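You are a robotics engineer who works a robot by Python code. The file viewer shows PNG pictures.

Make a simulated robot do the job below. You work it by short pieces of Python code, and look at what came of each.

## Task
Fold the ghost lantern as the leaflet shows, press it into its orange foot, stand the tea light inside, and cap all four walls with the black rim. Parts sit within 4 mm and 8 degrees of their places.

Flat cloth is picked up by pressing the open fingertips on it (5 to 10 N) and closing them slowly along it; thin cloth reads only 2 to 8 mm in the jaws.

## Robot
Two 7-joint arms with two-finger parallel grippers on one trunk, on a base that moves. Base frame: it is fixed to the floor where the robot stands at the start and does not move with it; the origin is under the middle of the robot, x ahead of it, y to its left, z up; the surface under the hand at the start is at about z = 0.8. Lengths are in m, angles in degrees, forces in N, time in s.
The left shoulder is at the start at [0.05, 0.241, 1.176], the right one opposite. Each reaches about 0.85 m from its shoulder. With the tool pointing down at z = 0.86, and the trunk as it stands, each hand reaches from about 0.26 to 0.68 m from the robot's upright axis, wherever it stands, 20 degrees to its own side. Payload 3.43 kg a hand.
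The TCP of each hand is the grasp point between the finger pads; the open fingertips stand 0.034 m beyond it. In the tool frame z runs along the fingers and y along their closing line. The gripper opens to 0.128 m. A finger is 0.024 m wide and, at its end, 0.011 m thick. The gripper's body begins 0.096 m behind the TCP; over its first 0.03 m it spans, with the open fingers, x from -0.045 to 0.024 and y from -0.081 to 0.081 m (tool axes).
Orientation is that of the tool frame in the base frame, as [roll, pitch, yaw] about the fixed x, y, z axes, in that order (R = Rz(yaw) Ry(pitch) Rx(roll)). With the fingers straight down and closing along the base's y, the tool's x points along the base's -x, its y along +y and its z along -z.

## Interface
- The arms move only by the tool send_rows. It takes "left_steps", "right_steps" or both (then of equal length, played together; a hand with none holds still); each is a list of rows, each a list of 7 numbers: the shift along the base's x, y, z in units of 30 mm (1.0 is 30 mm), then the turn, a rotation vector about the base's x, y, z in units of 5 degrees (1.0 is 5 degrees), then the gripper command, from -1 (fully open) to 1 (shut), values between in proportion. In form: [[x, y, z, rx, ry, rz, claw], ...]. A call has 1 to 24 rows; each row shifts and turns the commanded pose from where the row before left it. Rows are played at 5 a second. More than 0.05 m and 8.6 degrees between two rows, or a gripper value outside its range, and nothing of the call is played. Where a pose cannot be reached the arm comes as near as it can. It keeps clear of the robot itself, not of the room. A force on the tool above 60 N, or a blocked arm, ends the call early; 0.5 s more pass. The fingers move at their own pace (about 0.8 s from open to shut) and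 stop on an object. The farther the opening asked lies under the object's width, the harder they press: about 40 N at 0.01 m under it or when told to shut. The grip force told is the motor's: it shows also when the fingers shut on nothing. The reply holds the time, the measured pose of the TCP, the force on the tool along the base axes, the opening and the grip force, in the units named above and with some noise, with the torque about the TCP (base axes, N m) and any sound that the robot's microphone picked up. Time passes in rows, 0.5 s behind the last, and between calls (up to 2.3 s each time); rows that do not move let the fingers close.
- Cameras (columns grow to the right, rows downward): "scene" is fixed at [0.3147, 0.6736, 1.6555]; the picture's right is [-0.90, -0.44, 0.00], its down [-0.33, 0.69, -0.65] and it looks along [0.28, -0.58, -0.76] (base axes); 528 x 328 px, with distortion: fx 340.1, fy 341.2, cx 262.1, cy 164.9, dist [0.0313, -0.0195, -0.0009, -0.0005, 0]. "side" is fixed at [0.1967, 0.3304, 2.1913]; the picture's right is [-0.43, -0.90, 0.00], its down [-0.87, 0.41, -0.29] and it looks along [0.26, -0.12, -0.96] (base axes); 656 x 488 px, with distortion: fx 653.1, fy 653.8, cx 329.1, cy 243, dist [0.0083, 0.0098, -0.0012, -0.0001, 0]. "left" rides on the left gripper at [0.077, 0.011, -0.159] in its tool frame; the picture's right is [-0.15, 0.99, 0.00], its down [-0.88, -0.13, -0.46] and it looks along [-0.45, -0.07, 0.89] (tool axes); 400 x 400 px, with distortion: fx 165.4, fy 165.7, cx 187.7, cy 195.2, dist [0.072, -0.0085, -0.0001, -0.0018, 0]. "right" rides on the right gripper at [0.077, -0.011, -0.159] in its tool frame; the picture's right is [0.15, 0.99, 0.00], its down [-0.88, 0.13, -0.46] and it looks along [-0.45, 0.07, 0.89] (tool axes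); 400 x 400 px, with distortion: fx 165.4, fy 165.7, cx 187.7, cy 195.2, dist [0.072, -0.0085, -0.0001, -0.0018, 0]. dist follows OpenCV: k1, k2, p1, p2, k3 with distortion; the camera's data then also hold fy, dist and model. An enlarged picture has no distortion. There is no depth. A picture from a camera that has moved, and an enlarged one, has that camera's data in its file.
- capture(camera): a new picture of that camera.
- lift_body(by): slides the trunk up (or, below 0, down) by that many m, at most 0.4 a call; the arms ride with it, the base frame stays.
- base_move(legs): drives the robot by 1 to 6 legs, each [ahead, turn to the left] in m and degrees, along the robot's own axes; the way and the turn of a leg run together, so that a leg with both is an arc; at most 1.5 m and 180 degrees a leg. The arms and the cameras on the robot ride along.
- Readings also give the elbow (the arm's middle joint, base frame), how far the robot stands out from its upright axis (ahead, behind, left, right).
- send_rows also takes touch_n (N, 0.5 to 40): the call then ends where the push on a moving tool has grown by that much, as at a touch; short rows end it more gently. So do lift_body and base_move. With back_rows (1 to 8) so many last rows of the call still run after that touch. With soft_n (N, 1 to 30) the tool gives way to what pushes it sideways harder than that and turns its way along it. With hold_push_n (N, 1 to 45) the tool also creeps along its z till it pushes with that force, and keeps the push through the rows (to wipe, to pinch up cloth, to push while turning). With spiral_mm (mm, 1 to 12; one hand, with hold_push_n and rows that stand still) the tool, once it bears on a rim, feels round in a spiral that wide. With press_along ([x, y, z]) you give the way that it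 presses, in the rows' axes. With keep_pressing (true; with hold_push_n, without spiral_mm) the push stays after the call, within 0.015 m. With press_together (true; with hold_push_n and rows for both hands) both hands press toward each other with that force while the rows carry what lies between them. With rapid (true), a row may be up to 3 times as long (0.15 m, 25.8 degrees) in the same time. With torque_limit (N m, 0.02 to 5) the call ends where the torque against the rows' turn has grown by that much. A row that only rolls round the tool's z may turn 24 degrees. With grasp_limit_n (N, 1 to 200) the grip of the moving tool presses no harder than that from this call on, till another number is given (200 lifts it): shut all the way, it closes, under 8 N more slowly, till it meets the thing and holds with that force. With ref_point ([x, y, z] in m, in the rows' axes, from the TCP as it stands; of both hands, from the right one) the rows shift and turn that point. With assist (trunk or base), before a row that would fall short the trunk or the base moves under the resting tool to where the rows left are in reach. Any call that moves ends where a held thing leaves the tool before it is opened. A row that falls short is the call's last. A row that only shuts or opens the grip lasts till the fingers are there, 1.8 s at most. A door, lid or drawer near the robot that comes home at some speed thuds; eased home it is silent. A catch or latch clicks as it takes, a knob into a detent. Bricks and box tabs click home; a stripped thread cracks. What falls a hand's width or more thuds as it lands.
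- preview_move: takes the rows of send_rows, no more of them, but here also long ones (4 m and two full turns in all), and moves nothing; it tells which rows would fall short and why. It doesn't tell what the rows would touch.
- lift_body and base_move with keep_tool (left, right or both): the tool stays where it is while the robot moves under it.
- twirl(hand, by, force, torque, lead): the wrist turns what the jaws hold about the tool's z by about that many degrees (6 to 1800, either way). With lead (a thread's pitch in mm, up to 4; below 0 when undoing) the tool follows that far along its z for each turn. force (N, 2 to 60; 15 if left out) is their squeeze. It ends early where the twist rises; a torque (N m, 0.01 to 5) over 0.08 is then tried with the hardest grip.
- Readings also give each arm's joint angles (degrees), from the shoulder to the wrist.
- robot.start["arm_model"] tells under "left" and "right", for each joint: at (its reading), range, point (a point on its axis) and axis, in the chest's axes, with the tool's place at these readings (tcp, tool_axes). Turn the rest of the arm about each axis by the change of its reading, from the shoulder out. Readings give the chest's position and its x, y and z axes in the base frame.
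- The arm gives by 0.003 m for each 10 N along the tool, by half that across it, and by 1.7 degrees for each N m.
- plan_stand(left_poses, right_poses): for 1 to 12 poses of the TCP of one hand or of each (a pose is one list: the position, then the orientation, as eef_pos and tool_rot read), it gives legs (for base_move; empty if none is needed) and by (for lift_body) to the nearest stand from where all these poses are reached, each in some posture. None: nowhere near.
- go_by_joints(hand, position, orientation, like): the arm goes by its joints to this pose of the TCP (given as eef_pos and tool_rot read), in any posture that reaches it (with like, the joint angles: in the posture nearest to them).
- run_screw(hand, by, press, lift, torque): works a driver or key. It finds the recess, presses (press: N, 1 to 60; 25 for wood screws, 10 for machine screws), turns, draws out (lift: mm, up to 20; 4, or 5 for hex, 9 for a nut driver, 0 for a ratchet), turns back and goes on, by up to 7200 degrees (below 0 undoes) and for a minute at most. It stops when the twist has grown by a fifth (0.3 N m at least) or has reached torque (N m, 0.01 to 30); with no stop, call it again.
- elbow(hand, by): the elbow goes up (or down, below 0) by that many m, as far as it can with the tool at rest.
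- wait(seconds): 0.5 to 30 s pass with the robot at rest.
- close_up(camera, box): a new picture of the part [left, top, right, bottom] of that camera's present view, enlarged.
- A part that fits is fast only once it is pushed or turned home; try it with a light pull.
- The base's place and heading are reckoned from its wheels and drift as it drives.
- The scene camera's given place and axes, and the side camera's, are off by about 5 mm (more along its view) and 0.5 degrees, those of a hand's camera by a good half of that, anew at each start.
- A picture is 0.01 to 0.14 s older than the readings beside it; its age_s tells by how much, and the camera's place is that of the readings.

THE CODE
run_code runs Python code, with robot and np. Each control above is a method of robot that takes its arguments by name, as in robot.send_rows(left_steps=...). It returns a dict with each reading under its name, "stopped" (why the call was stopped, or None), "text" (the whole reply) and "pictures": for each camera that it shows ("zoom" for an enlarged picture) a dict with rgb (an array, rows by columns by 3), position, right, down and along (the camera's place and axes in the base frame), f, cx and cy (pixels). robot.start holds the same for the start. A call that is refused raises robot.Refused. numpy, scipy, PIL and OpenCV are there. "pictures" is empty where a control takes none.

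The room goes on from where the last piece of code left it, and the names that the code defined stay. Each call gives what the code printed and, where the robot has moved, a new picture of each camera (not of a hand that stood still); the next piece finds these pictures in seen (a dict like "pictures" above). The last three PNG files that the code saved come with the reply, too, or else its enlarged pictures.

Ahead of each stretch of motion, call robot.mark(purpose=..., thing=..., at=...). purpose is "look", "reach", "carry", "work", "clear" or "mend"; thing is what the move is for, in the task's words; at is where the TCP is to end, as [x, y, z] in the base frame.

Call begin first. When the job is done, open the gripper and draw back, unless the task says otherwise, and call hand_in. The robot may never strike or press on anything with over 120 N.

Request:
begin()

```text
The code runs in /workdir/runs/start0.
time_s: 0.0
left_eef_pos: [0.3458, 0.2728, 1.1145]
left_tool_rot: [180.0, 0.1, -179.9]
left_contact_force: [0.2, -0.7, 0.7]
left_wrist_torque: [-0.03, 0.01, 0.02]
left_opening: 0.128
left_finger_force: 0.0
left_joint angles: [-18.0, 128.0, 38.9, 118.7, -51.3, 85.4, -133.9]
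left_elbow: [0.129, 0.4759, 1.3601]
right_eef_pos: [0.3688, -0.0529, 1.0993]
right_tool_rot: [-179.9, 0.1, 179.9]
right_contact_force: [0.2, 0.2, 0.1]
right_wrist_torque: [-0.01, 0.01, -0.01]
right_opening: 0.1279
right_finger_force: 0.1
right_joint angles: [97.0, 20.0, -67.9, 105.1, -76.4, 111.6, -91.0]
right_elbow: [0.3421, -0.3279, 1.2183]
trunk travel left (down, up): [-0.347, 0.054]
robot x, y, heading: [0.0024, 0.0001, -0.1]
stands out: [0.417, 0.28, 0.552, 0.392]
chest position: [0.0007, -0.0014, 1.1777]
chest axes: [[1.0, 0.0, 0.0], [0.0, 1.0, 0.0], [0.0, 0.0, 1.0]]
at 0 s; pictures: scene, right, left, side
```

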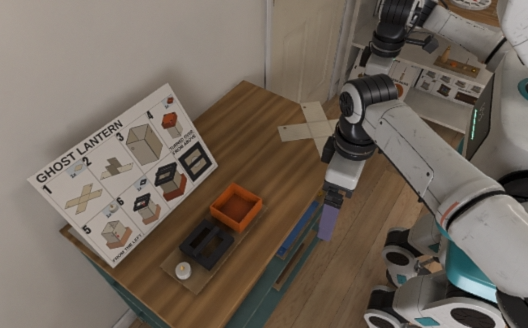

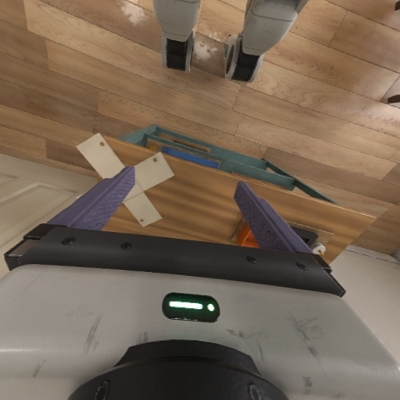

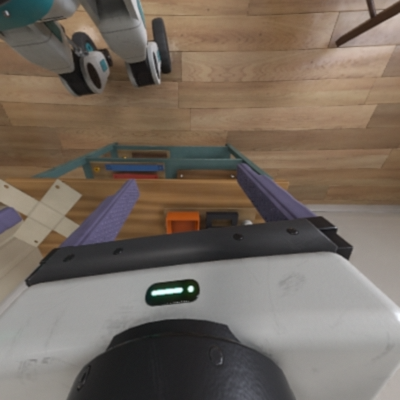

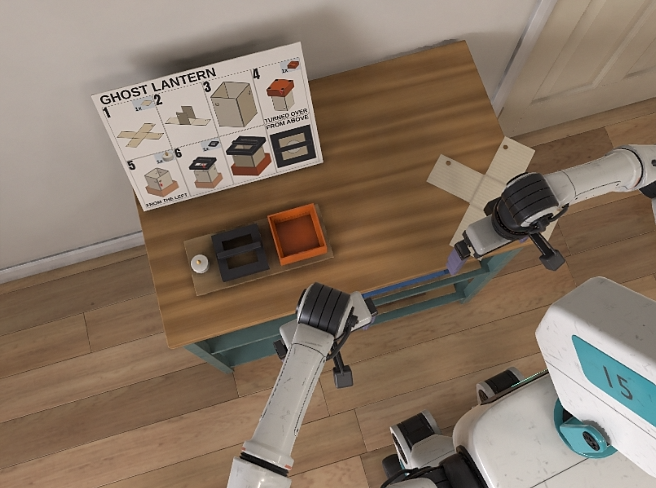

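```python
from PIL import Image
import cv2, json
print(robot.start.keys())
print(robot.start['arm_model'])
def cu(cam, box, name):
    r = robot.close_up(camera=cam, box=box)
    p = r['pictures']['zoom']
    Image.fromarray(p['rgb']).save(name)
    return p
p=cu('side',[85,35,335,215],'a.png'); print(p['rgb'].shape, {k:v for k,v in p.items() if k!='rgb'})
p=cu('side',[95,75,215,165],'b.png')
p=cu('side',[200,45,320,135],'c.png')
```

```text
dict_keys(['stopped', 'text', 'time_s', 'left_eef_pos', 'left_tool_rot', 'left_contact_force', 'left_wrist_torque', 'left_opening', 'left_finger_force', 'left_joint angles', 'left_elbow', 'right_eef_pos', 'right_tool_rot', 'right_contact_force', 'right_wrist_torque', 'right_opening', 'right_finger_force', 'right_joint angles', 'right_elbow', 'trunk travel left (down, up)', 'robot x, y, heading', 'stands out', 'chest position', 'chest axes', 'pictures', 'arm_model'])
{'left': {'at': [-18.03, 128.0, 38.93, 118.75, -51.27, 85.42, -133.86], 'range': [[-66.0, 170.0], [-23.0, 147.0], [-147.0, 147.0], [2.0, 144.0], [-164.0, 164.0], [-115.0, 115.0], [-172.0, 172.0]], 'point': [[0.05, 0.1767, 0.0], [0.05, 0.2411, 0.0], [0.0677, 0.3144, 0.0544], [0.1269, 0.4777, 0.1861], [0.2052, 0.4189, 0.1909], [0.3462, 0.2723, 0.1746], [0.3463, 0.2723, 0.1196]], 'axis': [[0.0, -1.0, 0.0], [0.9509, 0.0, -0.3095], [-0.1905, -0.788, -0.5854], [0.4078, 0.4789, -0.7774], [-0.6913, 0.7182, 0.0798], [0.7205, 0.6935, 0.0003], [-0.0003, -0.0001, 1.0]], 'slides': [False, False, False, False, False, False, False], 'tcp': [0.3463, 0.2724, -0.0614], 'tool_axes': [[-1.0, -0.0007, -0.0003], [-0.0007, 1.0, 0.0001], [0.0003, 0.0001, -1.0]]}, 'right': {'at': [97.0, 19.99, -67.9, 105.07, -76.44, 111.59, -91.01], 'range': [[-66.0, 170.0], [-23.0, 147.0], [-147.0, 147.0], [2.0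, 144.0], [-164.0, 164.0], [-115.0, 115.0], [-172.0, 172.0]], 'point': [[0.05, -0.1768, 0.0], [0.05, -0.2412, 0.0], [0.1367, -0.2729, 0.0107], [0.3445, -0.3297, 0.0438], [0.3655, -0.2426, 0.0835], [0.369, -0.0529, 0.1586], [0.369, -0.0529, 0.1036]], 'axis': [[0.0, -1.0, 0.0], [0.1219, 0.0, -0.9925], [0.9327, -0.3419, 0.1146], [-0.2407, -0.3536, 0.9039], [0.0169, 0.9296, 0.3681], [-0.9998, 0.0181, 0.0002], [-0.0002, 0.0002, -1.0]], 'slides': [False, False, False, False, False, False, False], 'tcp': [0.3689, -0.0529, -0.0774], 'tool_axes': [[-1.0, 0.0005, 0.0002], [0.0005, 1.0, 0.0002], [-0.0002, 0.0002, -1.0]]}}
(489, 656, 3) {'position': array([0.1967, 0.3304, 2.1913]), 'right': array([-0.4268, -0.9043,  0.    ]), 'down': array([-0.8661,  0.4088, -0.2878]), 'along': array([ 0.2602, -0.1228, -0.9577]), 'f': 1716.1, 'cx': 640.3, 'cy': 553.2, 'age_s': 0.052}
at 0 s; pictures: a.png, b.png, c.png
```

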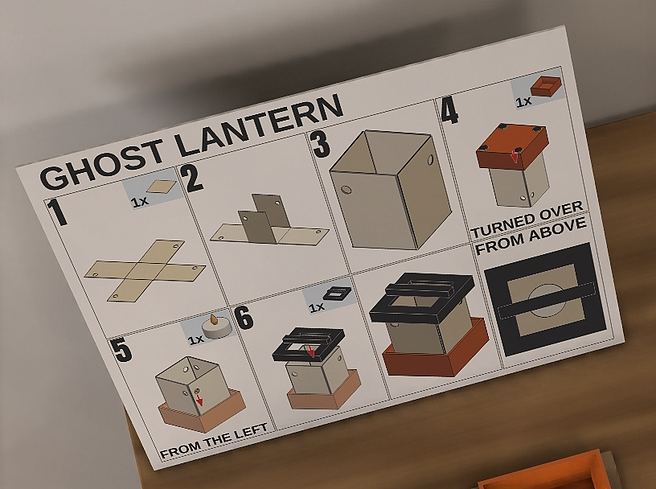

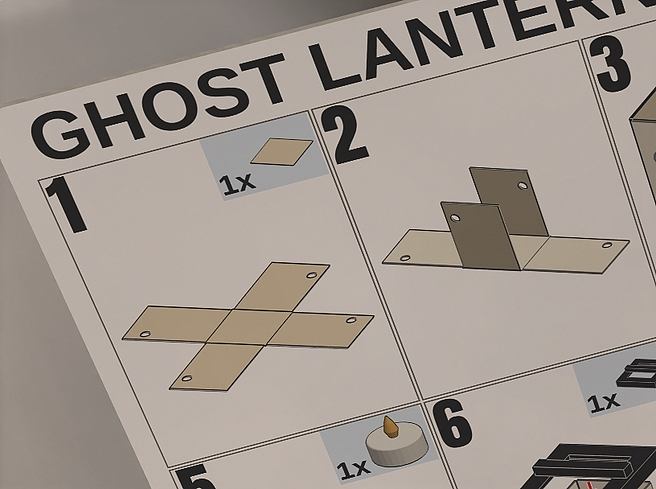

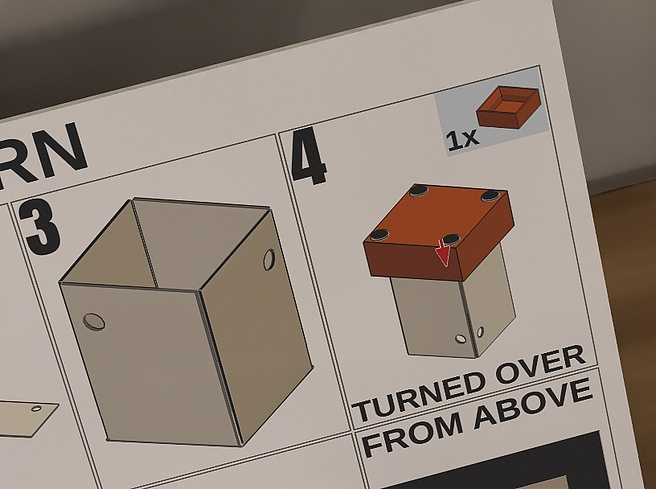

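```python
p=cu('side',[120,130,240,220],'a.png')
p=cu('side',[215,105,335,195],'b.png')
p=cu('side',[180,190,340,310],'c.png')
```

```text
at 0 s; pictures: a.png, b.png, c.png
```

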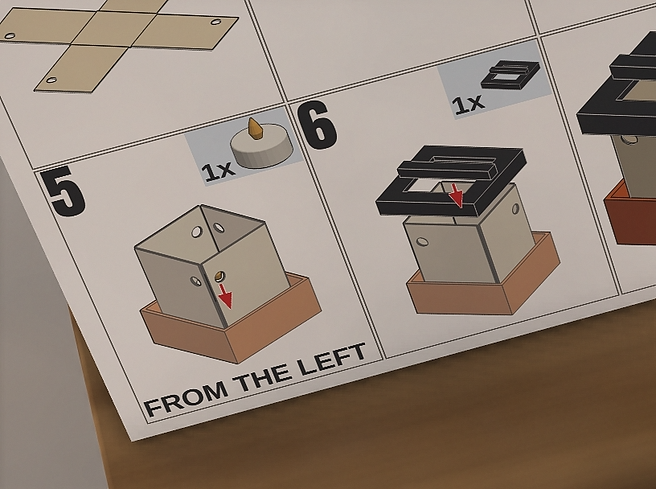

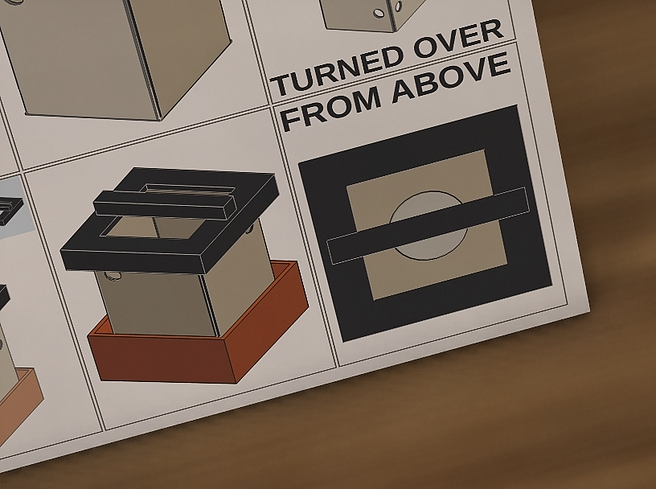

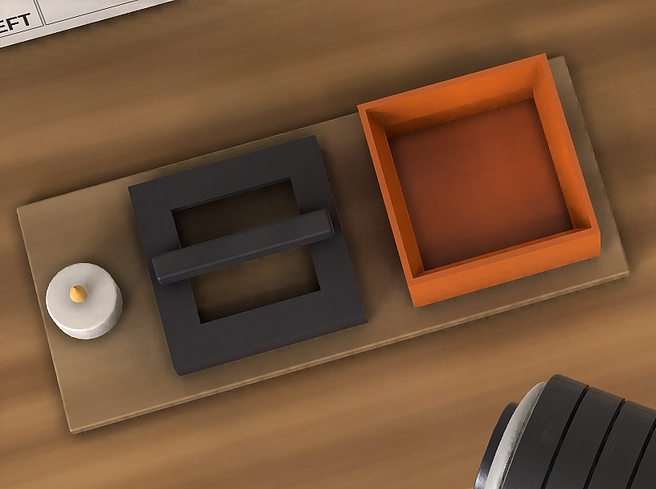

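```python
p=cu('side',[410,120,590,280],'a.png')
p=cu('scene',[150,170,290,300],'b.png')
p=cu('scene',[265,85,365,175],'c.png')
```

```text
at 0 s; pictures: a.png, b.png, c.png
```

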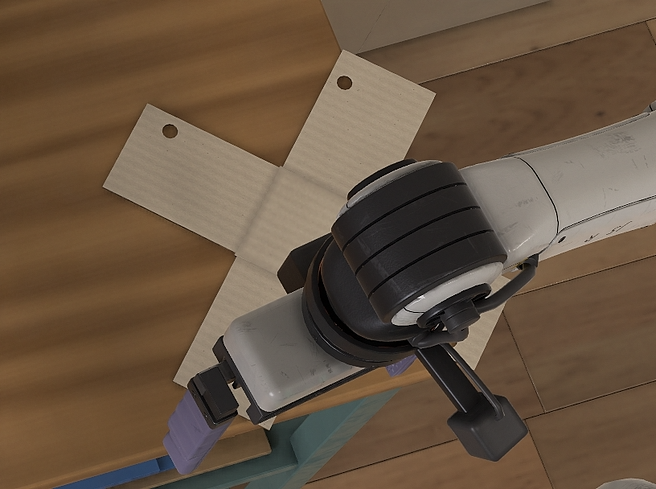

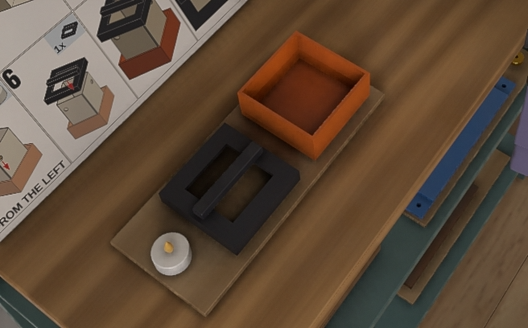

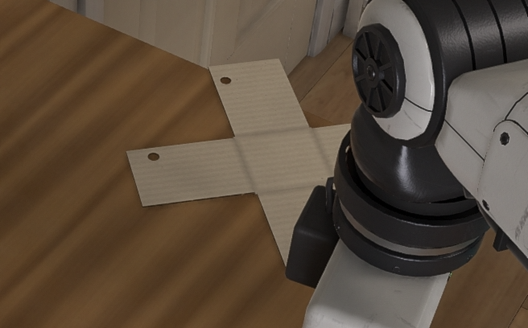

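```python
p=cu('right',[60,110,200,250],'a.png'); pR0=p
print({k:v for k,v in p.items() if k!='rgb'})
p=cu('left',[0,150,130,280],'b.png'); pL0=p
p=cu('left',[150,180,270,250],'c.png'); pL1=p
print({k:{kk:vv for kk,vv in v.items() if kk!='rgb'} for k,v in robot.start['pictures'].items()})
```

```text
{'position': array([ 0.2929, -0.0634,  1.2579]), 'right': array([-1.445e-01,  9.895e-01,  9.000e-04]), 'down': array([0.8806, 0.1282, 0.4563]), 'along': array([ 0.4513,  0.0668, -0.8898]), 'f': 480.2, 'cx': 360.0, 'cy': 242.2, 'age_s': 0.034}
{'scene': {'position': array([0.3147, 0.6736, 1.6555]), 'right': array([-0.8992, -0.4376,  0.    ]), 'down': array([-0.3339,  0.6859, -0.6465]), 'along': array([ 0.283 , -0.5813, -0.7629]), 'f': 340.1, 'cx': 262.1, 'cy': 164.9, 'fy': 341.2, 'dist': array([ 0.0313, -0.0195, -0.0009, -0.0005,  0.    ]), 'model': 'radial', 'age_s': 0.03}, 'right': {'position': array([ 0.2929, -0.0634,  1.2579]), 'right': array([-1.445e-01,  9.895e-01,  9.000e-04]), 'down': array([0.8806, 0.1282, 0.4563]), 'along': array([ 0.4513,  0.0668, -0.8898]), 'f': 165.4, 'cx': 187.7, 'cy': 195.2, 'fy': 165.7, 'dist': array([ 0.072 , -0.0085, -0.0001, -0.0018,  0.    ]), 'model': 'radial', 'age_s': 0.034}, 'left': {'position': array([0.2703, 0.2831, 1.2733]), 'right': array([ 1.453e-01,  9.894e-01, -9.000e-04]), 'down': array([ 0.88  , -0.1287,  0.4573]), 'along': array([ 0.4523, -0.0672, -0.8893]), 'f': 165.4, 'cx': 187.7, 'cy': 195.2, 'fy': 165.7, 'dist': array([ 0.072 , -0.0085, -0.0001, -0.0018,  0.    ]), 'model': 'radial', 'age_s': 0.04}, 'side': {'position': array([0.1967, 0.3304, 2.1913]), 'right': array([-0.4268, -0.9043,  0.    ]), 'down': array([-0.8661,  0.4088, -0.2878]), 'along': array([ 0.2602, -0.1228, -0.9577]), 'f': 653.1, 'cx': 329.1, 'cy': 243.0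, 'fy': 653.8, 'dist': array([ 0.0083,  0.0098, -0.0012, -0.0001,  0.    ]), 'model': 'radial', 'age_s': 0.052}}
at 0 s; pictures: a.png, b.png, c.png
```

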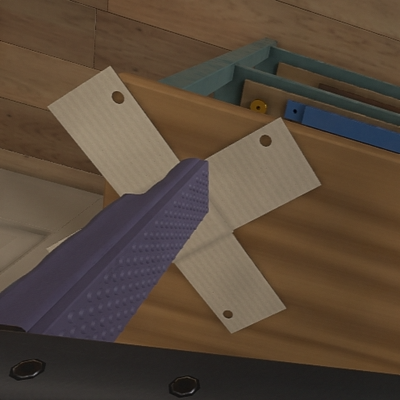

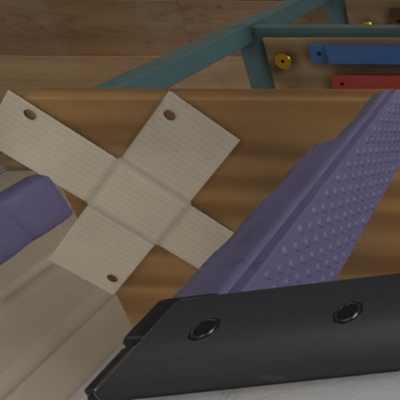

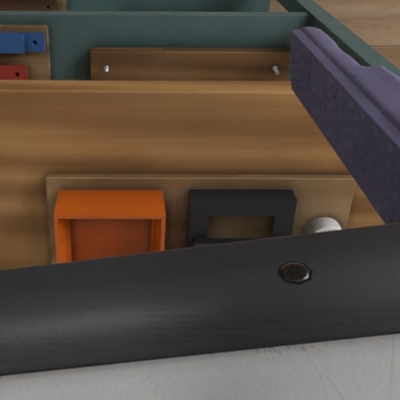

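```python
from scipy.spatial.transform import Rotation as Rot
def ray(p,u,v):
    f=p['f']; fy=p.get('fy',f)
    if 'dist' in p and p['dist'] is not None:
        K=np.array([[f,0,p['cx']],[0,fy,p['cy']],[0,0,1.]])
        x,y=cv2.undistortPoints(np.array([[[u,v]]],float),K,np.array(p['dist'],float))[0,0]
    else:
        x=(u-p['cx'])/f; y=(v-p['cy'])/fy
    d=np.array(p['along'])+x*np.array(p['right'])+y*np.array(p['down'])
    return np.array(p['position'],float), d/np.linalg.norm(d)
def onz(p,u,v,z):
    o,d=ray(p,u,v); return o+d*(z-o[2])/d[2]
def proj(p,X):
    X=np.atleast_2d(X)-np.array(p['position'])
    c=np.stack([X@np.array(p['right']),X@np.array(p['down']),X@np.array(p['along'])],1)
    f=p['f']; fy=p.get('fy',f)
    K=np.array([[f,0,p['cx']],[0,fy,p['cy']],[0,0,1.]])
    dist=np.array(p['dist'],float) if 'dist' in p else np.zeros(5)
    return cv2.projectPoints(c,np.zeros(3),np.zeros(3),K,dist)[0][:,0]
def tri(*obs):
    A=np.zeros((3,3));b=np.zeros(3);rs=[]
    for p,u,v in obs:
        o,d=ray(p,u,v);M=np.eye(3)-np.outer(d,d);A+=M;b+=M@o;rs.append((o,d))
    X=np.linalg.solve(A,b)
    return X,[float(np.linalg.norm(np.cross(X-o,d))) for o,d in rs]
np.set_printoptions(precision=4,suppress=True)
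S1=cu('side',[410,120,590,280],'a.png'); C1=cu('scene',[265,85,365,175],'a.png')
S2=cu('side',[180,190,340,310],'a.png'); C2=cu('scene',[150,170,290,300],'a.png')
print('sheet')
for s,c,r in [((103,187),(142,207),(287,308)),((147,103),(127,151),(232,334)),((343,50),(208,67),None),((436,93),(279,59),None),((282,166),(235,137),None),((236,254),(257,193),(232,232))]:
    print(tri((S1,*s),(C1,*c)), tri((S1,*s),(C1,*c),(pR0,*r)) if r else '', onz(S1,*s,0.8), onz(C1,*c,0.8), onz(pR0,*r,0.8) if r else '')
print('foot top')
for s,c in [((358,105),(237,92)),((546,54),(298,31)),((599,232),(371,73)),((410,283),(313,138))]:
    print(tri((S2,*s),(C2,*c)))
print('rim top')
for s,c in [((128,186),(160,191)),((316,135),(224,123)),((365,309),(300,169)),((176,361),(236,241))]:
    print(tri((S2,*s),(C2,*c)))
print('tray')
for s,c in [((17,208),(110,241)),((629,273),(384,92)),((70,430),(206,314))]:
    print(tri((S2,*s),(C2,*c)))
print('flame',tri((S2,77,289),(C2,168,241)))
a=cu('side',[255,195,345,275],'a.png'); b=cu('scene',[200,175,272,240],'b.png'); c=cu('side',[180,215,280,295],'c.png')
SF,CF,SR=a,b,c
```

```text
sheet
(array([ 0.6199, -0.1171,  0.784 ]), [0.0022667352058707256, 0.002266735205871005]) (array([ 0.6142, -0.103 ,  0.8058]), [0.007740914112356933, 0.0041937258627575405, 0.004469396589878086]) [ 0.6128 -0.1121  0.8   ] [ 0.6167 -0.1029  0.8   ] [ 0.6216 -0.1     0.8   ]
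(array([ 0.6644, -0.1781,  0.7887]), [0.0014259483670972842, 0.0014259483670975984]) (array([ 0.6583, -0.1637,  0.8087]), [0.007287529038157996, 0.003613948159610946, 0.004586043949993475]) [ 0.6592 -0.1741  0.8   ] [ 0.6614 -0.1673  0.8   ] [ 0.6683 -0.1618  0.8   ]
(array([ 0.6398, -0.336 ,  0.7882]), [0.0017754960543491507, 0.0017754960543491982])  [ 0.6342 -0.3303  0.8   ] [ 0.6372 -0.3226  0.8   ] 
(array([ 0.5768, -0.3825,  0.788 ]), [0.0007260508722102459, 0.0007260508722099934])  [ 0.5729 -0.3763  0.8   ] [ 0.574  -0.3681  0.8   ] 
(array([ 0.575 , -0.2468,  0.7871]), [0.0010349860319088858, 0.001034986031908857])  [ 0.5705 -0.2414  0.8   ] [ 0.5722 -0.2333  0.8   ] 
(array([ 0.5271, -0.1809,  0.7874]), [0.0005909765657718001, 0.0005909765657716893]) (array([ 0.5244, -0.1668,  0.8073]), [0.007096195872311556, 0.003909693353051234, 0.0054236196575793]) [ 0.5235 -0.1763  0.8   ] [ 0.5246 -0.1686  0.8   ] [ 0.5327 -0.165   0.8   ]
foot top
(array([0.6835, 0.253 , 0.8335]), [0.003447025636169554, 0.0034470256361695127])
(array([0.6641, 0.149 , 0.8363]), [0.0018561808686574934, 0.0018561808686576623])
(array([0.5602, 0.1657, 0.8369]), [0.0011653356510933582, 0.0011653356510931904])
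(array([0.5795, 0.2677, 0.8332]), [0.0022317250207414805, 0.002231725020741542])
rim top
(array([0.7029, 0.3836, 0.8084]), [0.003181312316085735, 0.0031813123160857036])
(array([0.6889, 0.2791, 0.8017]), [0.0036333297280649467, 0.0036333297280647797])
(array([0.5837, 0.2941, 0.8052]), [0.001513581771046223, 0.0015135817710461887])
(array([0.6   , 0.397 , 0.8106]), [0.002568210026910979, 0.0025682100269106643])
tray
(array([0.728 , 0.4454, 0.782 ]), [0.00431369325590002, 0.004313693255900182])
(array([0.5462, 0.1553, 0.7912]), [0.003014661885466968, 0.0030146618854669646])
(array([0.5984, 0.4653, 0.7768]), [0.0021371301758839802, 0.0021371301758839156])
flame (array([0.6578, 0.4297, 0.8193]), [0.0038002817463978133, 0.0038002817463980644])
at 0 s; pictures: a.png, b.png, c.png
```

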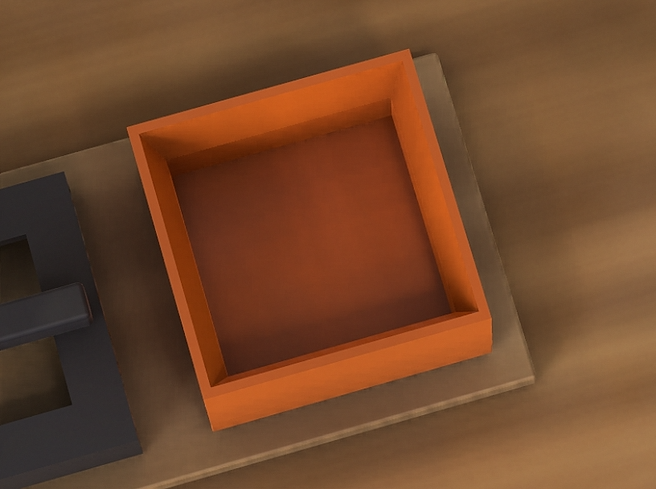

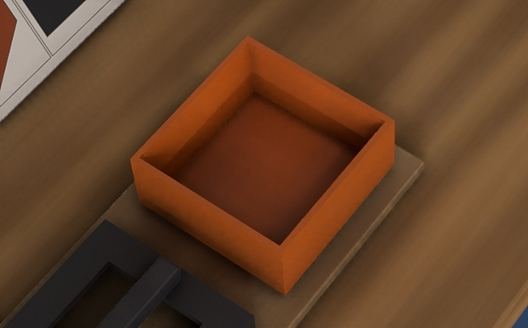

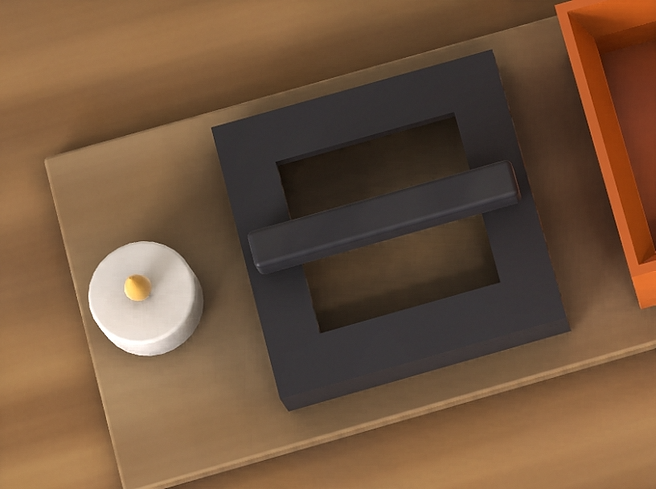

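```python
G1=cu('scene',[270,150,400,250],'a.png')
G2=cu('left',[10,130,370,330],'b.png')
G3=cu('side',[430,190,540,290],'c.png')
S0=robot.start['pictures']['side']; C0=robot.start['pictures']['scene']; L0=robot.start['pictures']['left']; R0=robot.start['pictures']['right']
print('table side', [onz(S0,*q,0.795) for q in [(168,348),(466,40),(400,282),(500,130)]])
print('table scene', [onz(C0,*q,0.795) for q in [(244,80),(59,231),(300,104),(270,262)]])
print('table right', [onz(pR0,*q,0.795) for q in [(120,73),(399,153),(105,195)]], onz(R0,377,216,0.795))
print('table left', [onz(pL0,*q,0.795) for q in [(20,90),(370,90),(118,297)]], onz(L0,289,182,0.795))
print('sheet right', [onz(pR0,*q,0.797) for q in [(48,106),(110,66),(280,117),(321,184),(287,308),(232,334),(46,248)]])
print('sheet left', [onz(pL0,*q,0.797) for q in [(9,90),(169,90),(241,140),(50,260),(114,295),(119,158),(192,203),(157,245),(87,204)]])
print('wheels', [onz(S0,*q,0.1) for q in [(392,425),(425,412),(478,385),(515,368),(385,462)]])
print('cart legs', onz(S0,232,372,0.0), onz(S0,470,302,0.0), onz(L0,117,143,0), onz(L0,228,144,0))
```

```text
table side [array([0.5115, 0.561 , 0.795 ]), array([ 0.9026, -0.3747,  0.795 ]), array([0.429 , 0.0488, 0.795 ]), array([ 0.655 , -0.3303,  0.795 ])]
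table scene [array([ 0.9054, -0.3666,  0.795 ]), array([1.0427, 0.4887, 0.795 ]), array([ 0.6368, -0.3257,  0.795 ]), array([0.4667, 0.3131, 0.795 ])]
table right [array([ 0.3868, -0.2717,  0.795 ]), array([ 0.424 , -0.0048,  0.795 ]), array([ 0.5114, -0.2967,  0.795 ])] [0.5145 0.5705 0.795 ]
table left [array([ 0.3813, -0.2739,  0.795 ]), array([0.4312, 0.067 , 0.795 ]), array([ 0.6481, -0.3226,  0.795 ])] [0.5137 0.56   0.795 ]
sheet right [array([ 0.4264, -0.3402,  0.797 ]), array([ 0.3815, -0.2793,  0.797 ]), array([ 0.4052, -0.1235,  0.797 ]), array([ 0.4666, -0.0776,  0.797 ]), array([ 0.6237, -0.1002,  0.797 ]), array([ 0.6708, -0.1624,  0.797 ]), array([ 0.5827, -0.3648,  0.797 ])]
sheet left [array([ 0.3793, -0.2823,  0.797 ]), array([ 0.402, -0.127,  0.797]), array([ 0.4645, -0.0806,  0.797 ]), array([ 0.5815, -0.3681,  0.797 ]), array([ 0.6428, -0.3232,  0.797 ]), array([ 0.466, -0.216,  0.797]), array([ 0.5303, -0.1668,  0.797 ]), array([ 0.5789, -0.2335,  0.797 ]), array([ 0.5149, -0.2815,  0.797 ])]
wheels [array([0.1522, 0.1368, 0.1   ]), array([0.1432, 0.0267, 0.1   ]), array([ 0.145 , -0.1618,  0.1   ]), array([ 0.1413, -0.293 ,  0.1   ]), array([0.0648, 0.2049, 0.1   ])]
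cart legs [0.5266 0.5298 0.    ] [ 0.3971 -0.2954  0.    ] [ 0.4184 -0.2626  0.    ] [0.5402 0.5443 0.    ]
at 0 s; pictures: a.png, b.png, c.png
```

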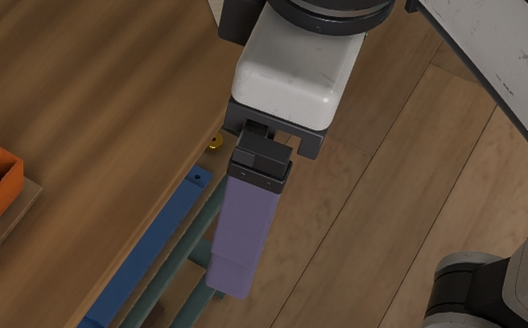

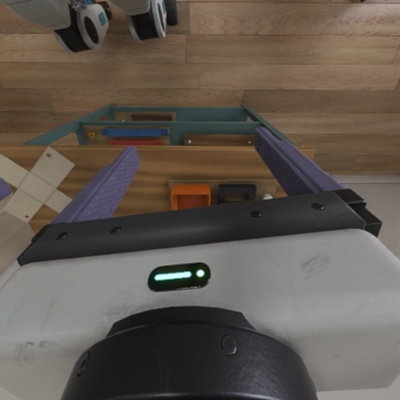

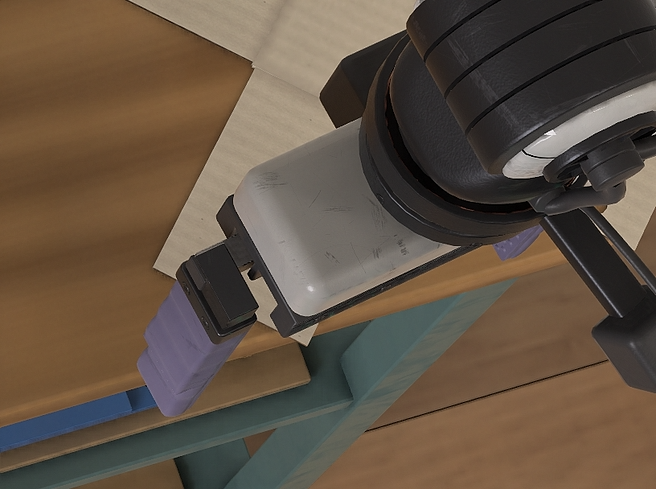

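```python
def Rof(rpy): return Rot.from_euler('xyz',rpy,degrees=True).as_matrix()
def rect(p,O,ex,ey,rx,ry,s=0.00025,grid=0.01,name=None):
    xs=np.arange(rx[0],rx[1],s); ys=np.arange(ry[0],ry[1],s)
    X,Y=np.meshgrid(xs,ys)
    P=np.array(O)+X.reshape(-1,1)*np.array(ex)+Y.reshape(-1,1)*np.array(ey)
    Xc=P-np.array(p['position']); z=Xc@p['along']; x=Xc@p['right']/z; y=Xc@p['down']/z
    if 'dist' in p:
        k1,k2,p1,p2,k3=p['dist']; r2=x*x+y*y; c=1+k1*r2+k2*r2*r2
        x,y=x*c+2*p1*x*y+p2*(r2+2*x*x), y*c+p1*(r2+2*y*y)+2*p2*x*y
    u=(p['f']*x+p['cx']).reshape(X.shape).astype(np.float32); v=(p.get('fy',p['f'])*y+p['cy']).reshape(X.shape).astype(np.float32)
    im=cv2.remap(np.ascontiguousarray(p['rgb']),u,v,cv2.INTER_CUBIC)
    if grid:
        ov=im.copy()
        for g in np.arange(np.ceil(rx[0]/grid)*grid,rx[1],grid):
            c=int(round((g-rx[0])/s)); cv2.line(ov,(c,0),(c,im.shape[0]),(0,255,255),1)
        for g in np.arange(np.ceil(ry[0]/grid)*grid,ry[1],grid):
            c=int(round((g-ry[0])/s)); cv2.line(ov,(0,c),(im.shape[1],c),(0,255,255),1)
        im=cv2.addWeighted(im,0.8,ov,0.2,0)
        for g in np.arange(np.ceil(rx[0]/grid)*grid,rx[1],grid):
            cv2.putText(im,'%d'%round(g*1000),(int(round((g-rx[0])/s))+1,10),0,0.33,(255,255,0),1)
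        for g in np.arange(np.ceil(ry[0]/grid)*grid,ry[1],grid):
            cv2.putText(im,'%d'%round(g*1000),(0,int(round((g-ry[0])/s))-1),0,0.33,(255,255,0),1)
    if name: Image.fromarray(im).save(name)
    return im
st=robot.start
Rr=Rof(st['right_tool_rot']); pr=np.array(st['right_eef_pos'])
Ga=cu('right',[0,150,150,300],'a.png'); Gb=cu('right',[220,160,360,300],'b.png')
rect(Ga,pr+0.012*Rr[:,0],Rr[:,1],Rr[:,2],(-0.12,-0.02),(-0.11,0.05),name='a.png')
rect(Gb,pr+0.012*Rr[:,0],Rr[:,1],Rr[:,2],(0.02,0.12),(-0.11,0.05),name='b.png')
rect(G3,pr+0.012*Rr[:,0],Rr[:,1],-Rr[:,2],(0.0,0.14),(-0.06,0.14),name='c.png');
```

```text
at 0 s; pictures: a.png, b.png, c.png
```

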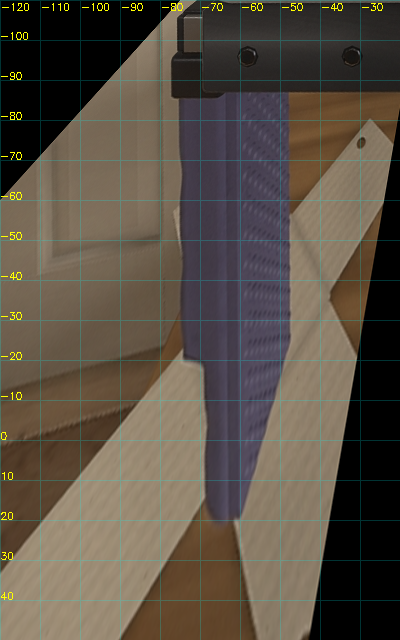

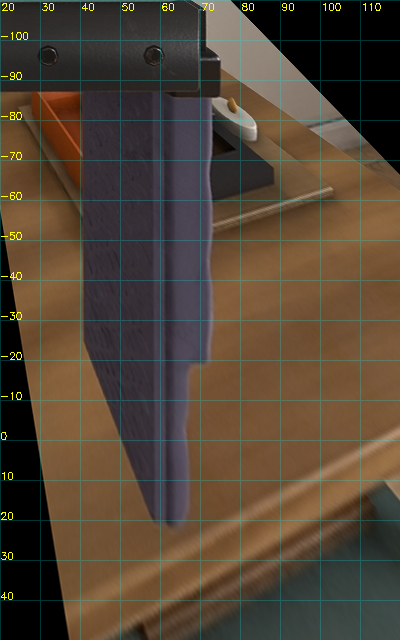

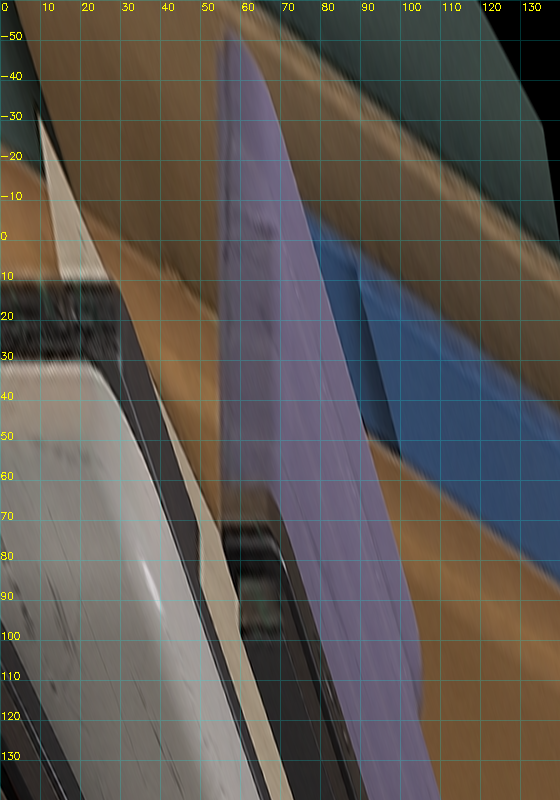

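```python
Rl=Rof(st['left_tool_rot']); pl=np.array(st['left_eef_pos'])
G1=cu('scene',[290,180,390,245],'a.png')
i1=rect(G1,pl+0.075*Rl[:,1],Rl[:,0],Rl[:,2],(-0.06,0.06),(-0.13,0.06))
i2=rect(G3,pr+0.075*Rr[:,1],Rr[:,0],Rr[:,2],(-0.06,0.06),(-0.13,0.06))
i3=rect(Gb,pr+0.064*Rr[:,1],Rr[:,0],Rr[:,2],(-0.06,0.06),(-0.13,0.06))
i4=rect(Ga,pr-0.064*Rr[:,1],Rr[:,0],Rr[:,2],(-0.06,0.06),(-0.13,0.06))
Image.fromarray(np.hstack([i1,i2])).save('a.png');Image.fromarray(np.hstack([i3,i4])).save('b.png')
S1b=cu('side',[420,128,545,222],'c.png')
th=np.radians(37); U=np.array([np.cos(th),np.sin(th),0]); V=np.array([-np.sin(th),np.cos(th),0]); Z=np.array([0,0,1.])
rect(S1b,[0.523,-0.224,0.797],U,-V,(-0.06,0.18),(-0.06,0.19),s=0.00025,name='c.png');
```

```text
at 0 s; pictures: a.png, b.png, c.png
```

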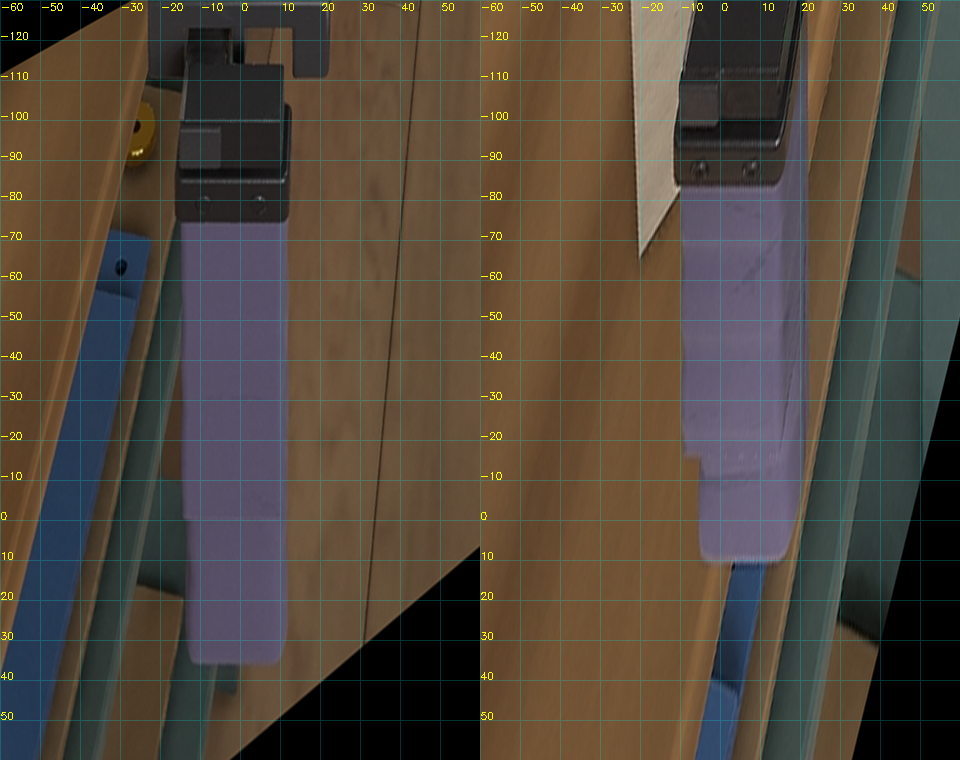

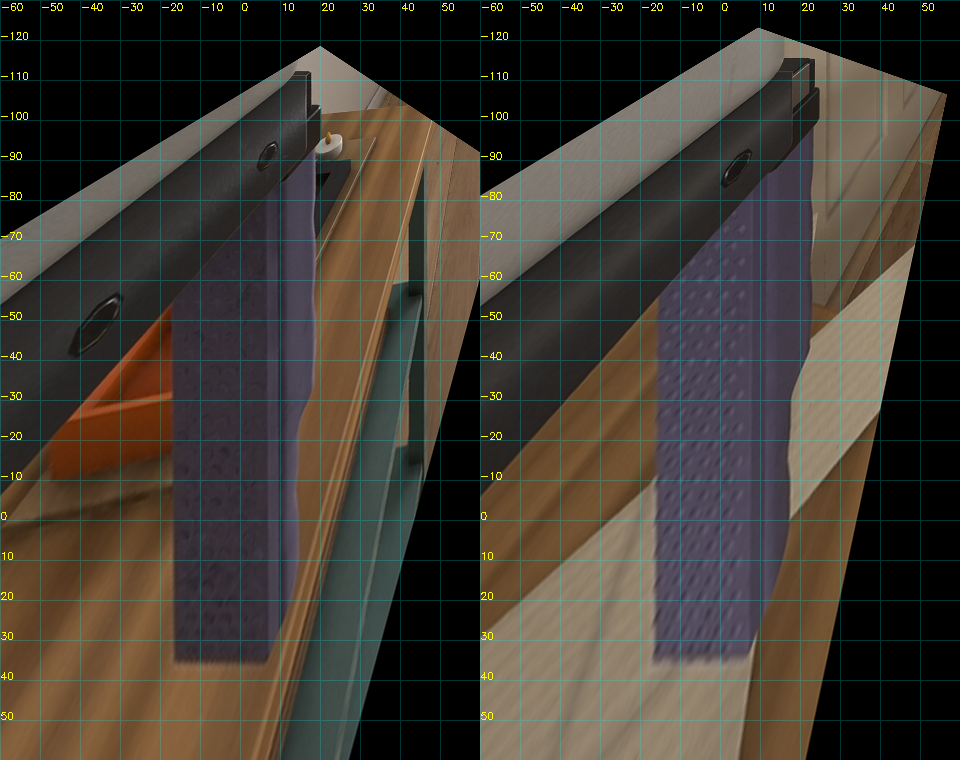

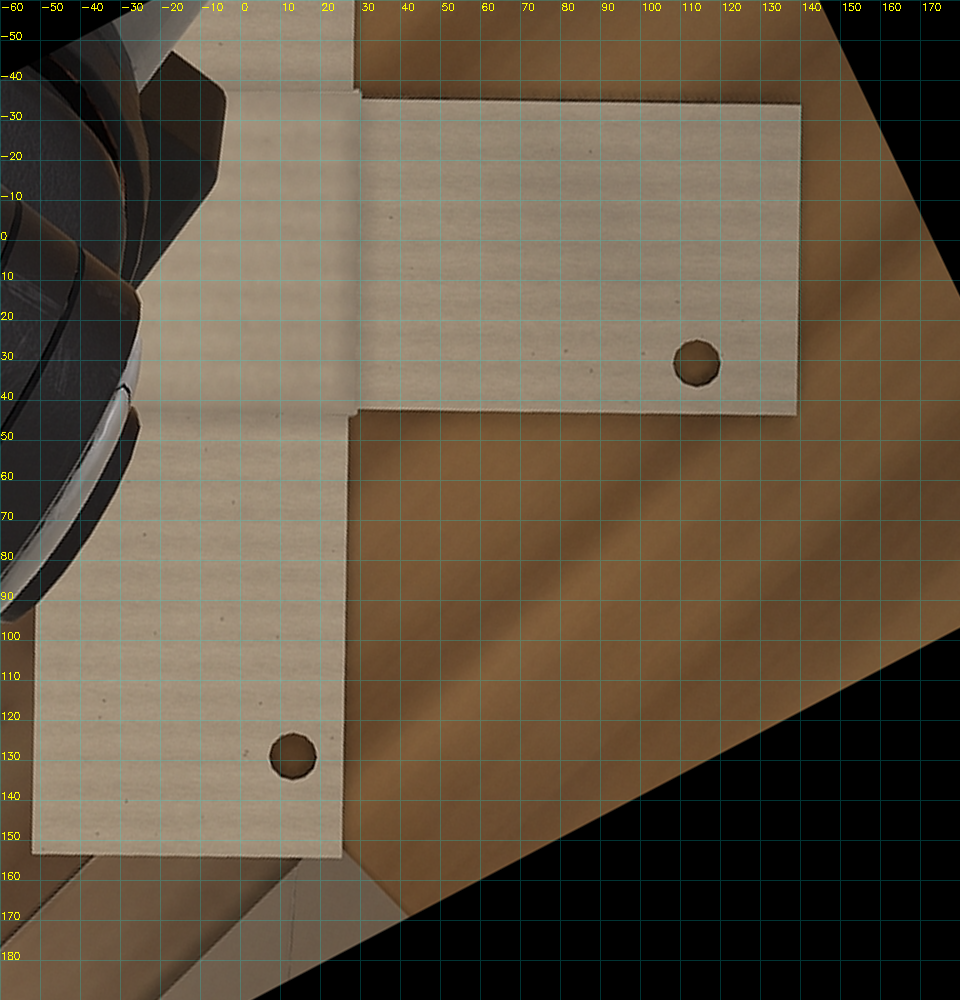

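```python
from scipy.optimize import least_squares
AM=robot.start['arm_model']
def fk(side,q,pts=False):
    m=AM[side]; Rm=np.eye(3); t=np.zeros(3); P=[]
    for i in range(7):
        a=np.array(m['axis'][i],float); a/=np.linalg.norm(a); p=np.array(m['point'][i])
        P.append(Rm@p+t)
        Ri=Rot.from_rotvec(a*np.radians(q[i]-m['at'][i])).as_matrix()
        t=Rm@(p-Ri@p)+t; Rm=Rm@Ri
    pos=Rm@np.array(m['tcp'])+t; Rt=Rm@np.array(m['tool_axes']).T
    return (pos,Rt,np.array(P)) if pts else (pos,Rt)
def Rz(d): return Rot.from_euler('z',d,degrees=True).as_matrix()
def ik(side,pos,Rt,base,q0,zc=1.177,w=0.0002):
    Rb=Rz(base[2]); pc=Rb.T@(np.array(pos)-np.array([base[0],base[1],zc])); Rc=Rb.T@Rt
    rg=np.array(AM[side]['range']); q0=np.clip(q0,rg[:,0]+3.1,rg[:,1]-3.1)
    def f(q):
        p,Rm=fk(side,q); return np.r_[(p-pc)*10,Rot.from_matrix(Rm@Rc.T).as_rotvec()*2,(q-q0)*w]
    s=least_squares(f,q0,bounds=(rg[:,0]+3,rg[:,1]-3))
    p,Rm,P=fk(side,s.x,True)
    return s.x,np.linalg.norm(p-pc),Rb@P[3]+np.array([base[0],base[1],zc])
def down(yaw_y):  # fingers down, tool y along heading yaw_y
    y=np.array([np.cos(np.radians(yaw_y)),np.sin(np.radians(yaw_y)),0]); z=np.array([0,0,-1.]); return np.stack([np.cross(y,z),y,z],1)
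def horiz(head,tilt=0):
    h=np.radians(head);t=np.radians(tilt); z=np.array([np.cos(h)*np.cos(t),np.sin(h)*np.cos(t),-np.sin(t)]); y=np.array([np.sin(h),-np.cos(h),0]); return np.stack([np.cross(y,z),y,z],1)
q=np.array(AM['left']['at']); 
for e in [2,15,25,40]:
    q[3]=e; P=fk('left',q,True)[2]; print(e,np.linalg.norm(P[5]-P[1]))
th=np.radians(36.3); U=np.array([np.cos(th),np.sin(th),0]); V=np.array([-np.sin(th),np.cos(th),0])
c0=np.array([0.522,-0.224,0.797]); corner=np.array([0.384,-0.274,0.797]); c1=corner+0.09*U
print('shelf',onz(C0,440,125,0),onz(C0,340,75,0),onz(C0,440,125,0.3))
for base in [(0.1,-0.017,-20),(0.12,-0.012,-12),(0.07,-0.015,-25)]:
    print('base',base)
    for y0,y1 in [(36.3,-143.7),(36.3,216.3),(216.3,36.3)]:
        q=np.array(AM['left']['at'])
        for nm,p,yy in [('hold',c0+0.012*U+0.035*Z,y0),('mid',c0+0.04*Z,(y0+y1)/2),('pinch2',c1+0.04*U+0.035*Z,y1)]:
            q,e,el=ik('left',p,down(yy),base,q); print(' ',nm,yy,q.round(0),round(e,4),el.round(2))
    for nm,p,yy in [('foot',[0.62,0.21,0.9],81),('tea',[0.655,0.44,0.84],81),('top',[0.62,0.21,1.0],-9)]:
        q,e,el=ik('left',p,down(yy),base,q); print(' ',nm,yy,q.round(0),round(e,4),el.round(2))
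    q=np.array(AM['right']['at'])
    for nm,p in [('C0',c0-0.157*U-0.02*Z),('C1',c0-0.05*U+0.08*Z),('A0',c1-0.16*U-0.02*Z),('B0',c1-0.09*U+0.12*V-0.02*Z),('D0',c1-0.09*U-0.12*V-0.02*Z)]:
        q,e,el=ik('right',p,horiz(36.3),base,q); print(' ',nm,q.round(0),round(e,4),el.round(2))
```

```text
2 0.6106745666369343
15 0.610063984106735
25 0.6042546134388823
40 0.586943755800159
shelf [-0.0355 -1.4636  0.    ] [ 0.7761 -1.7295  0.    ] [ 0.028  -1.0763  0.3   ]
base (0.1, -0.017, -20)
  hold 36.3 [ -63.  144.   47.  119.  -85.   31. -139.] 0.1512 [0.51 0.27 1.28]
  mid -53.699999999999996 [ -63.  144.   37.  128. -145.   19. -169.] 0.1421 [0.51 0.27 1.28]
  pinch2 -143.7 [ -60.  144.   35.  128. -161.    1. -169.] 0.129 [0.51 0.28 1.29]
  hold 36.3 [ -63.  144.   47.  119.  -85.   31. -139.] 0.1512 [0.51 0.27 1.28]
  mid 126.30000000000001 [-63. 144.  48. 120. -86.  31. -48.] 0.1532 [0.51 0.27 1.28]
  pinch2 216.3 [-63. 144.  47. 123. -88.  32.  46.] 0.138 [0.51 0.27 1.28]
  hold 216.3 [-63. 144.  47. 119. -85.  31.  41.] 0.1512 [0.51 0.27 1.28]
  mid 126.30000000000001 [-63. 144.  48. 120. -86.  31. -48.] 0.1532 [0.51 0.27 1.28]
  pinch2 36.3 [ -63.  144.   47.  123.  -88.   32. -134.] 0.138 [0.51 0.27 1.28]
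  foot 81 [ -47.  116.   29.  107.  -79.   65. -138.] 0.0 [0.43 0.41 1.26]
  tea 81 [ -57.   93.   36.   83.  -90.   69. -169.] 0.0085 [0.37 0.47 1.18]
  top -9 [ -16.  144.  -14.  136. -119.   24. -169.] 0.0495 [0.37 0.34 1.41]
  C0 [ -18.   15.    9.   88.  -64.   67. -110.] 0.0 [-0.03 -0.31  0.89]
  C1 [-12.  12.  -1. 106. -81.  52. -85.] 0.0 [ 0.   -0.31  0.88]
  A0 [ -28.   12.   17.   93.  -64.   74. -112.] 0.0 [-0.08 -0.29  0.9 ]
  B0 [ -40.   -0.    6.  104.  -73.   66. -119.] 0.0 [-0.11 -0.2   0.93]
  D0 [  -3.   16.   11.   74.  -68.   72. -107.] 0.0 [ 0.04 -0.34  0.88]
base (0.12, -0.012, -12)
  hold 36.3 [ -63.  144.   50.  123.  -88.   28. -140.] 0.1937 [0.49 0.33 1.28]
  mid -53.699999999999996 [ -63.  144.   40.  131. -150.   17. -169.] 0.1854 [0.49 0.33 1.28]
  pinch2 -143.7 [ -61.  144.   40.  131. -161.    1. -169.] 0.169 [0.48 0.33 1.29]
  hold 36.3 [ -63.  144.   50.  123.  -88.   28. -140.] 0.1937 [0.49 0.33 1.28]
  mid 126.30000000000001 [-63. 144.  51. 124. -88.  28. -49.] 0.1958 [0.49 0.33 1.28]
  pinch2 216.3 [-63. 144.  50. 127. -90.  29.  44.] 0.1782 [0.49 0.33 1.28]
  hold 216.3 [-63. 144.  50. 123. -88.  28.  40.] 0.1937 [0.49 0.33 1.28]
  mid 126.30000000000001 [-63. 144.  51. 124. -88.  28. -49.] 0.1958 [0.49 0.33 1.28]
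  pinch2 36.3 [ -63.  144.   50.  127.  -90.   29. -136.] 0.1782 [0.49 0.33 1.28]
  foot 81 [ -56.  129.   36.  105.  -74.   60. -137.] 0.0 [0.44 0.4  1.28]
  tea 81 [ -63.  108.   35.   83.  -81.   62. -169.] 0.0068 [0.38 0.48 1.21]
  top -9 [ -24.  144.    4.  136. -114.   31. -169.] 0.0476 [0.37 0.37 1.4 ]
  C0 [  33.   66. -110.   91. -126.  -66.   -9.] 0.0 [ 0.13 -0.54  1.05]
  C1 [  44.   70. -102.  113. -114.  -43.  -16.] 0.0 [ 0.14 -0.55  1.08]
  A0 [  27.   70. -113.   94. -127.  -73.  -14.] 0.0 [ 0.11 -0.55  1.06]
  B0 [  19.   58. -111.  105. -118.  -64.  -38.] 0.0 [ 0.12 -0.52  1.  ]
  D0 [  40.   64. -111.   79. -128.  -67.    5.] 0.0 [ 0.15 -0.54  1.05]
base (0.07, -0.015, -25)
  hold 36.3 [ -63.  144.   45.  114.  -83.   33. -140.] 0.1284 [0.5  0.24 1.28]
  mid -53.699999999999996 [ -63.  144.   35.  124. -142.   20. -169.] 0.1182 [0.51 0.24 1.28]
  pinch2 -143.7 [ -60.  144.   31.  123. -161.   -1. -169.] 0.1064 [0.5  0.24 1.29]
  hold 36.3 [ -63.  144.   45.  114.  -83.   33. -140.] 0.1284 [0.5  0.24 1.28]
  mid 126.30000000000001 [-63. 144.  46. 115. -83.  33. -49.] 0.1301 [0.5  0.24 1.28]
  pinch2 216.3 [-63. 144.  45. 119. -85.  34.  45.] 0.1154 [0.5  0.24 1.28]
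  hold 216.3 [-63. 144.  45. 114. -83.  33.  40.] 0.1283 [0.5  0.24 1.28]
  mid 126.30000000000001 [-63. 144.  46. 115. -83.  33. -49.] 0.1301 [0.5  0.24 1.28]
  pinch2 36.3 [ -63.  144.   45.  119.  -85.   34. -135.] 0.1154 [0.5  0.24 1.28]
  foot 81 [ -45.  108.   29.  104.  -82.   69. -140.] 0.0 [0.42 0.41 1.24]
  tea 81 [ -63.   89.   45.   80.  -93.   71. -169.] 0.0112 [0.36 0.46 1.17]
  top -9 [ -13.  144.  -24.  133. -123.   16. -169.] 0.0508 [0.36 0.32 1.41]
  C0 [  -8.   22.   -7.   82.  -57.   59. -111.] 0.0 [-0.05 -0.35  0.89]
  C1 [  1.  21. -18.  98. -72.  42. -87.] 0.0 [-0.01 -0.36  0.89]
  A0 [ -20.   22.    0.   89.  -57.   64. -113.] 0.0 [-0.11 -0.33  0.9 ]
  B0 [ -31.   13.   -9.  101.  -66.   53. -118.] 0.0 [-0.14 -0.25  0.91]
  D0 [   8.   20.   -6.   64.  -60.   66. -110.] 0.0 [ 0.02 -0.37  0.89]
at 0 s; pictures: none, as the robot has not moved
```

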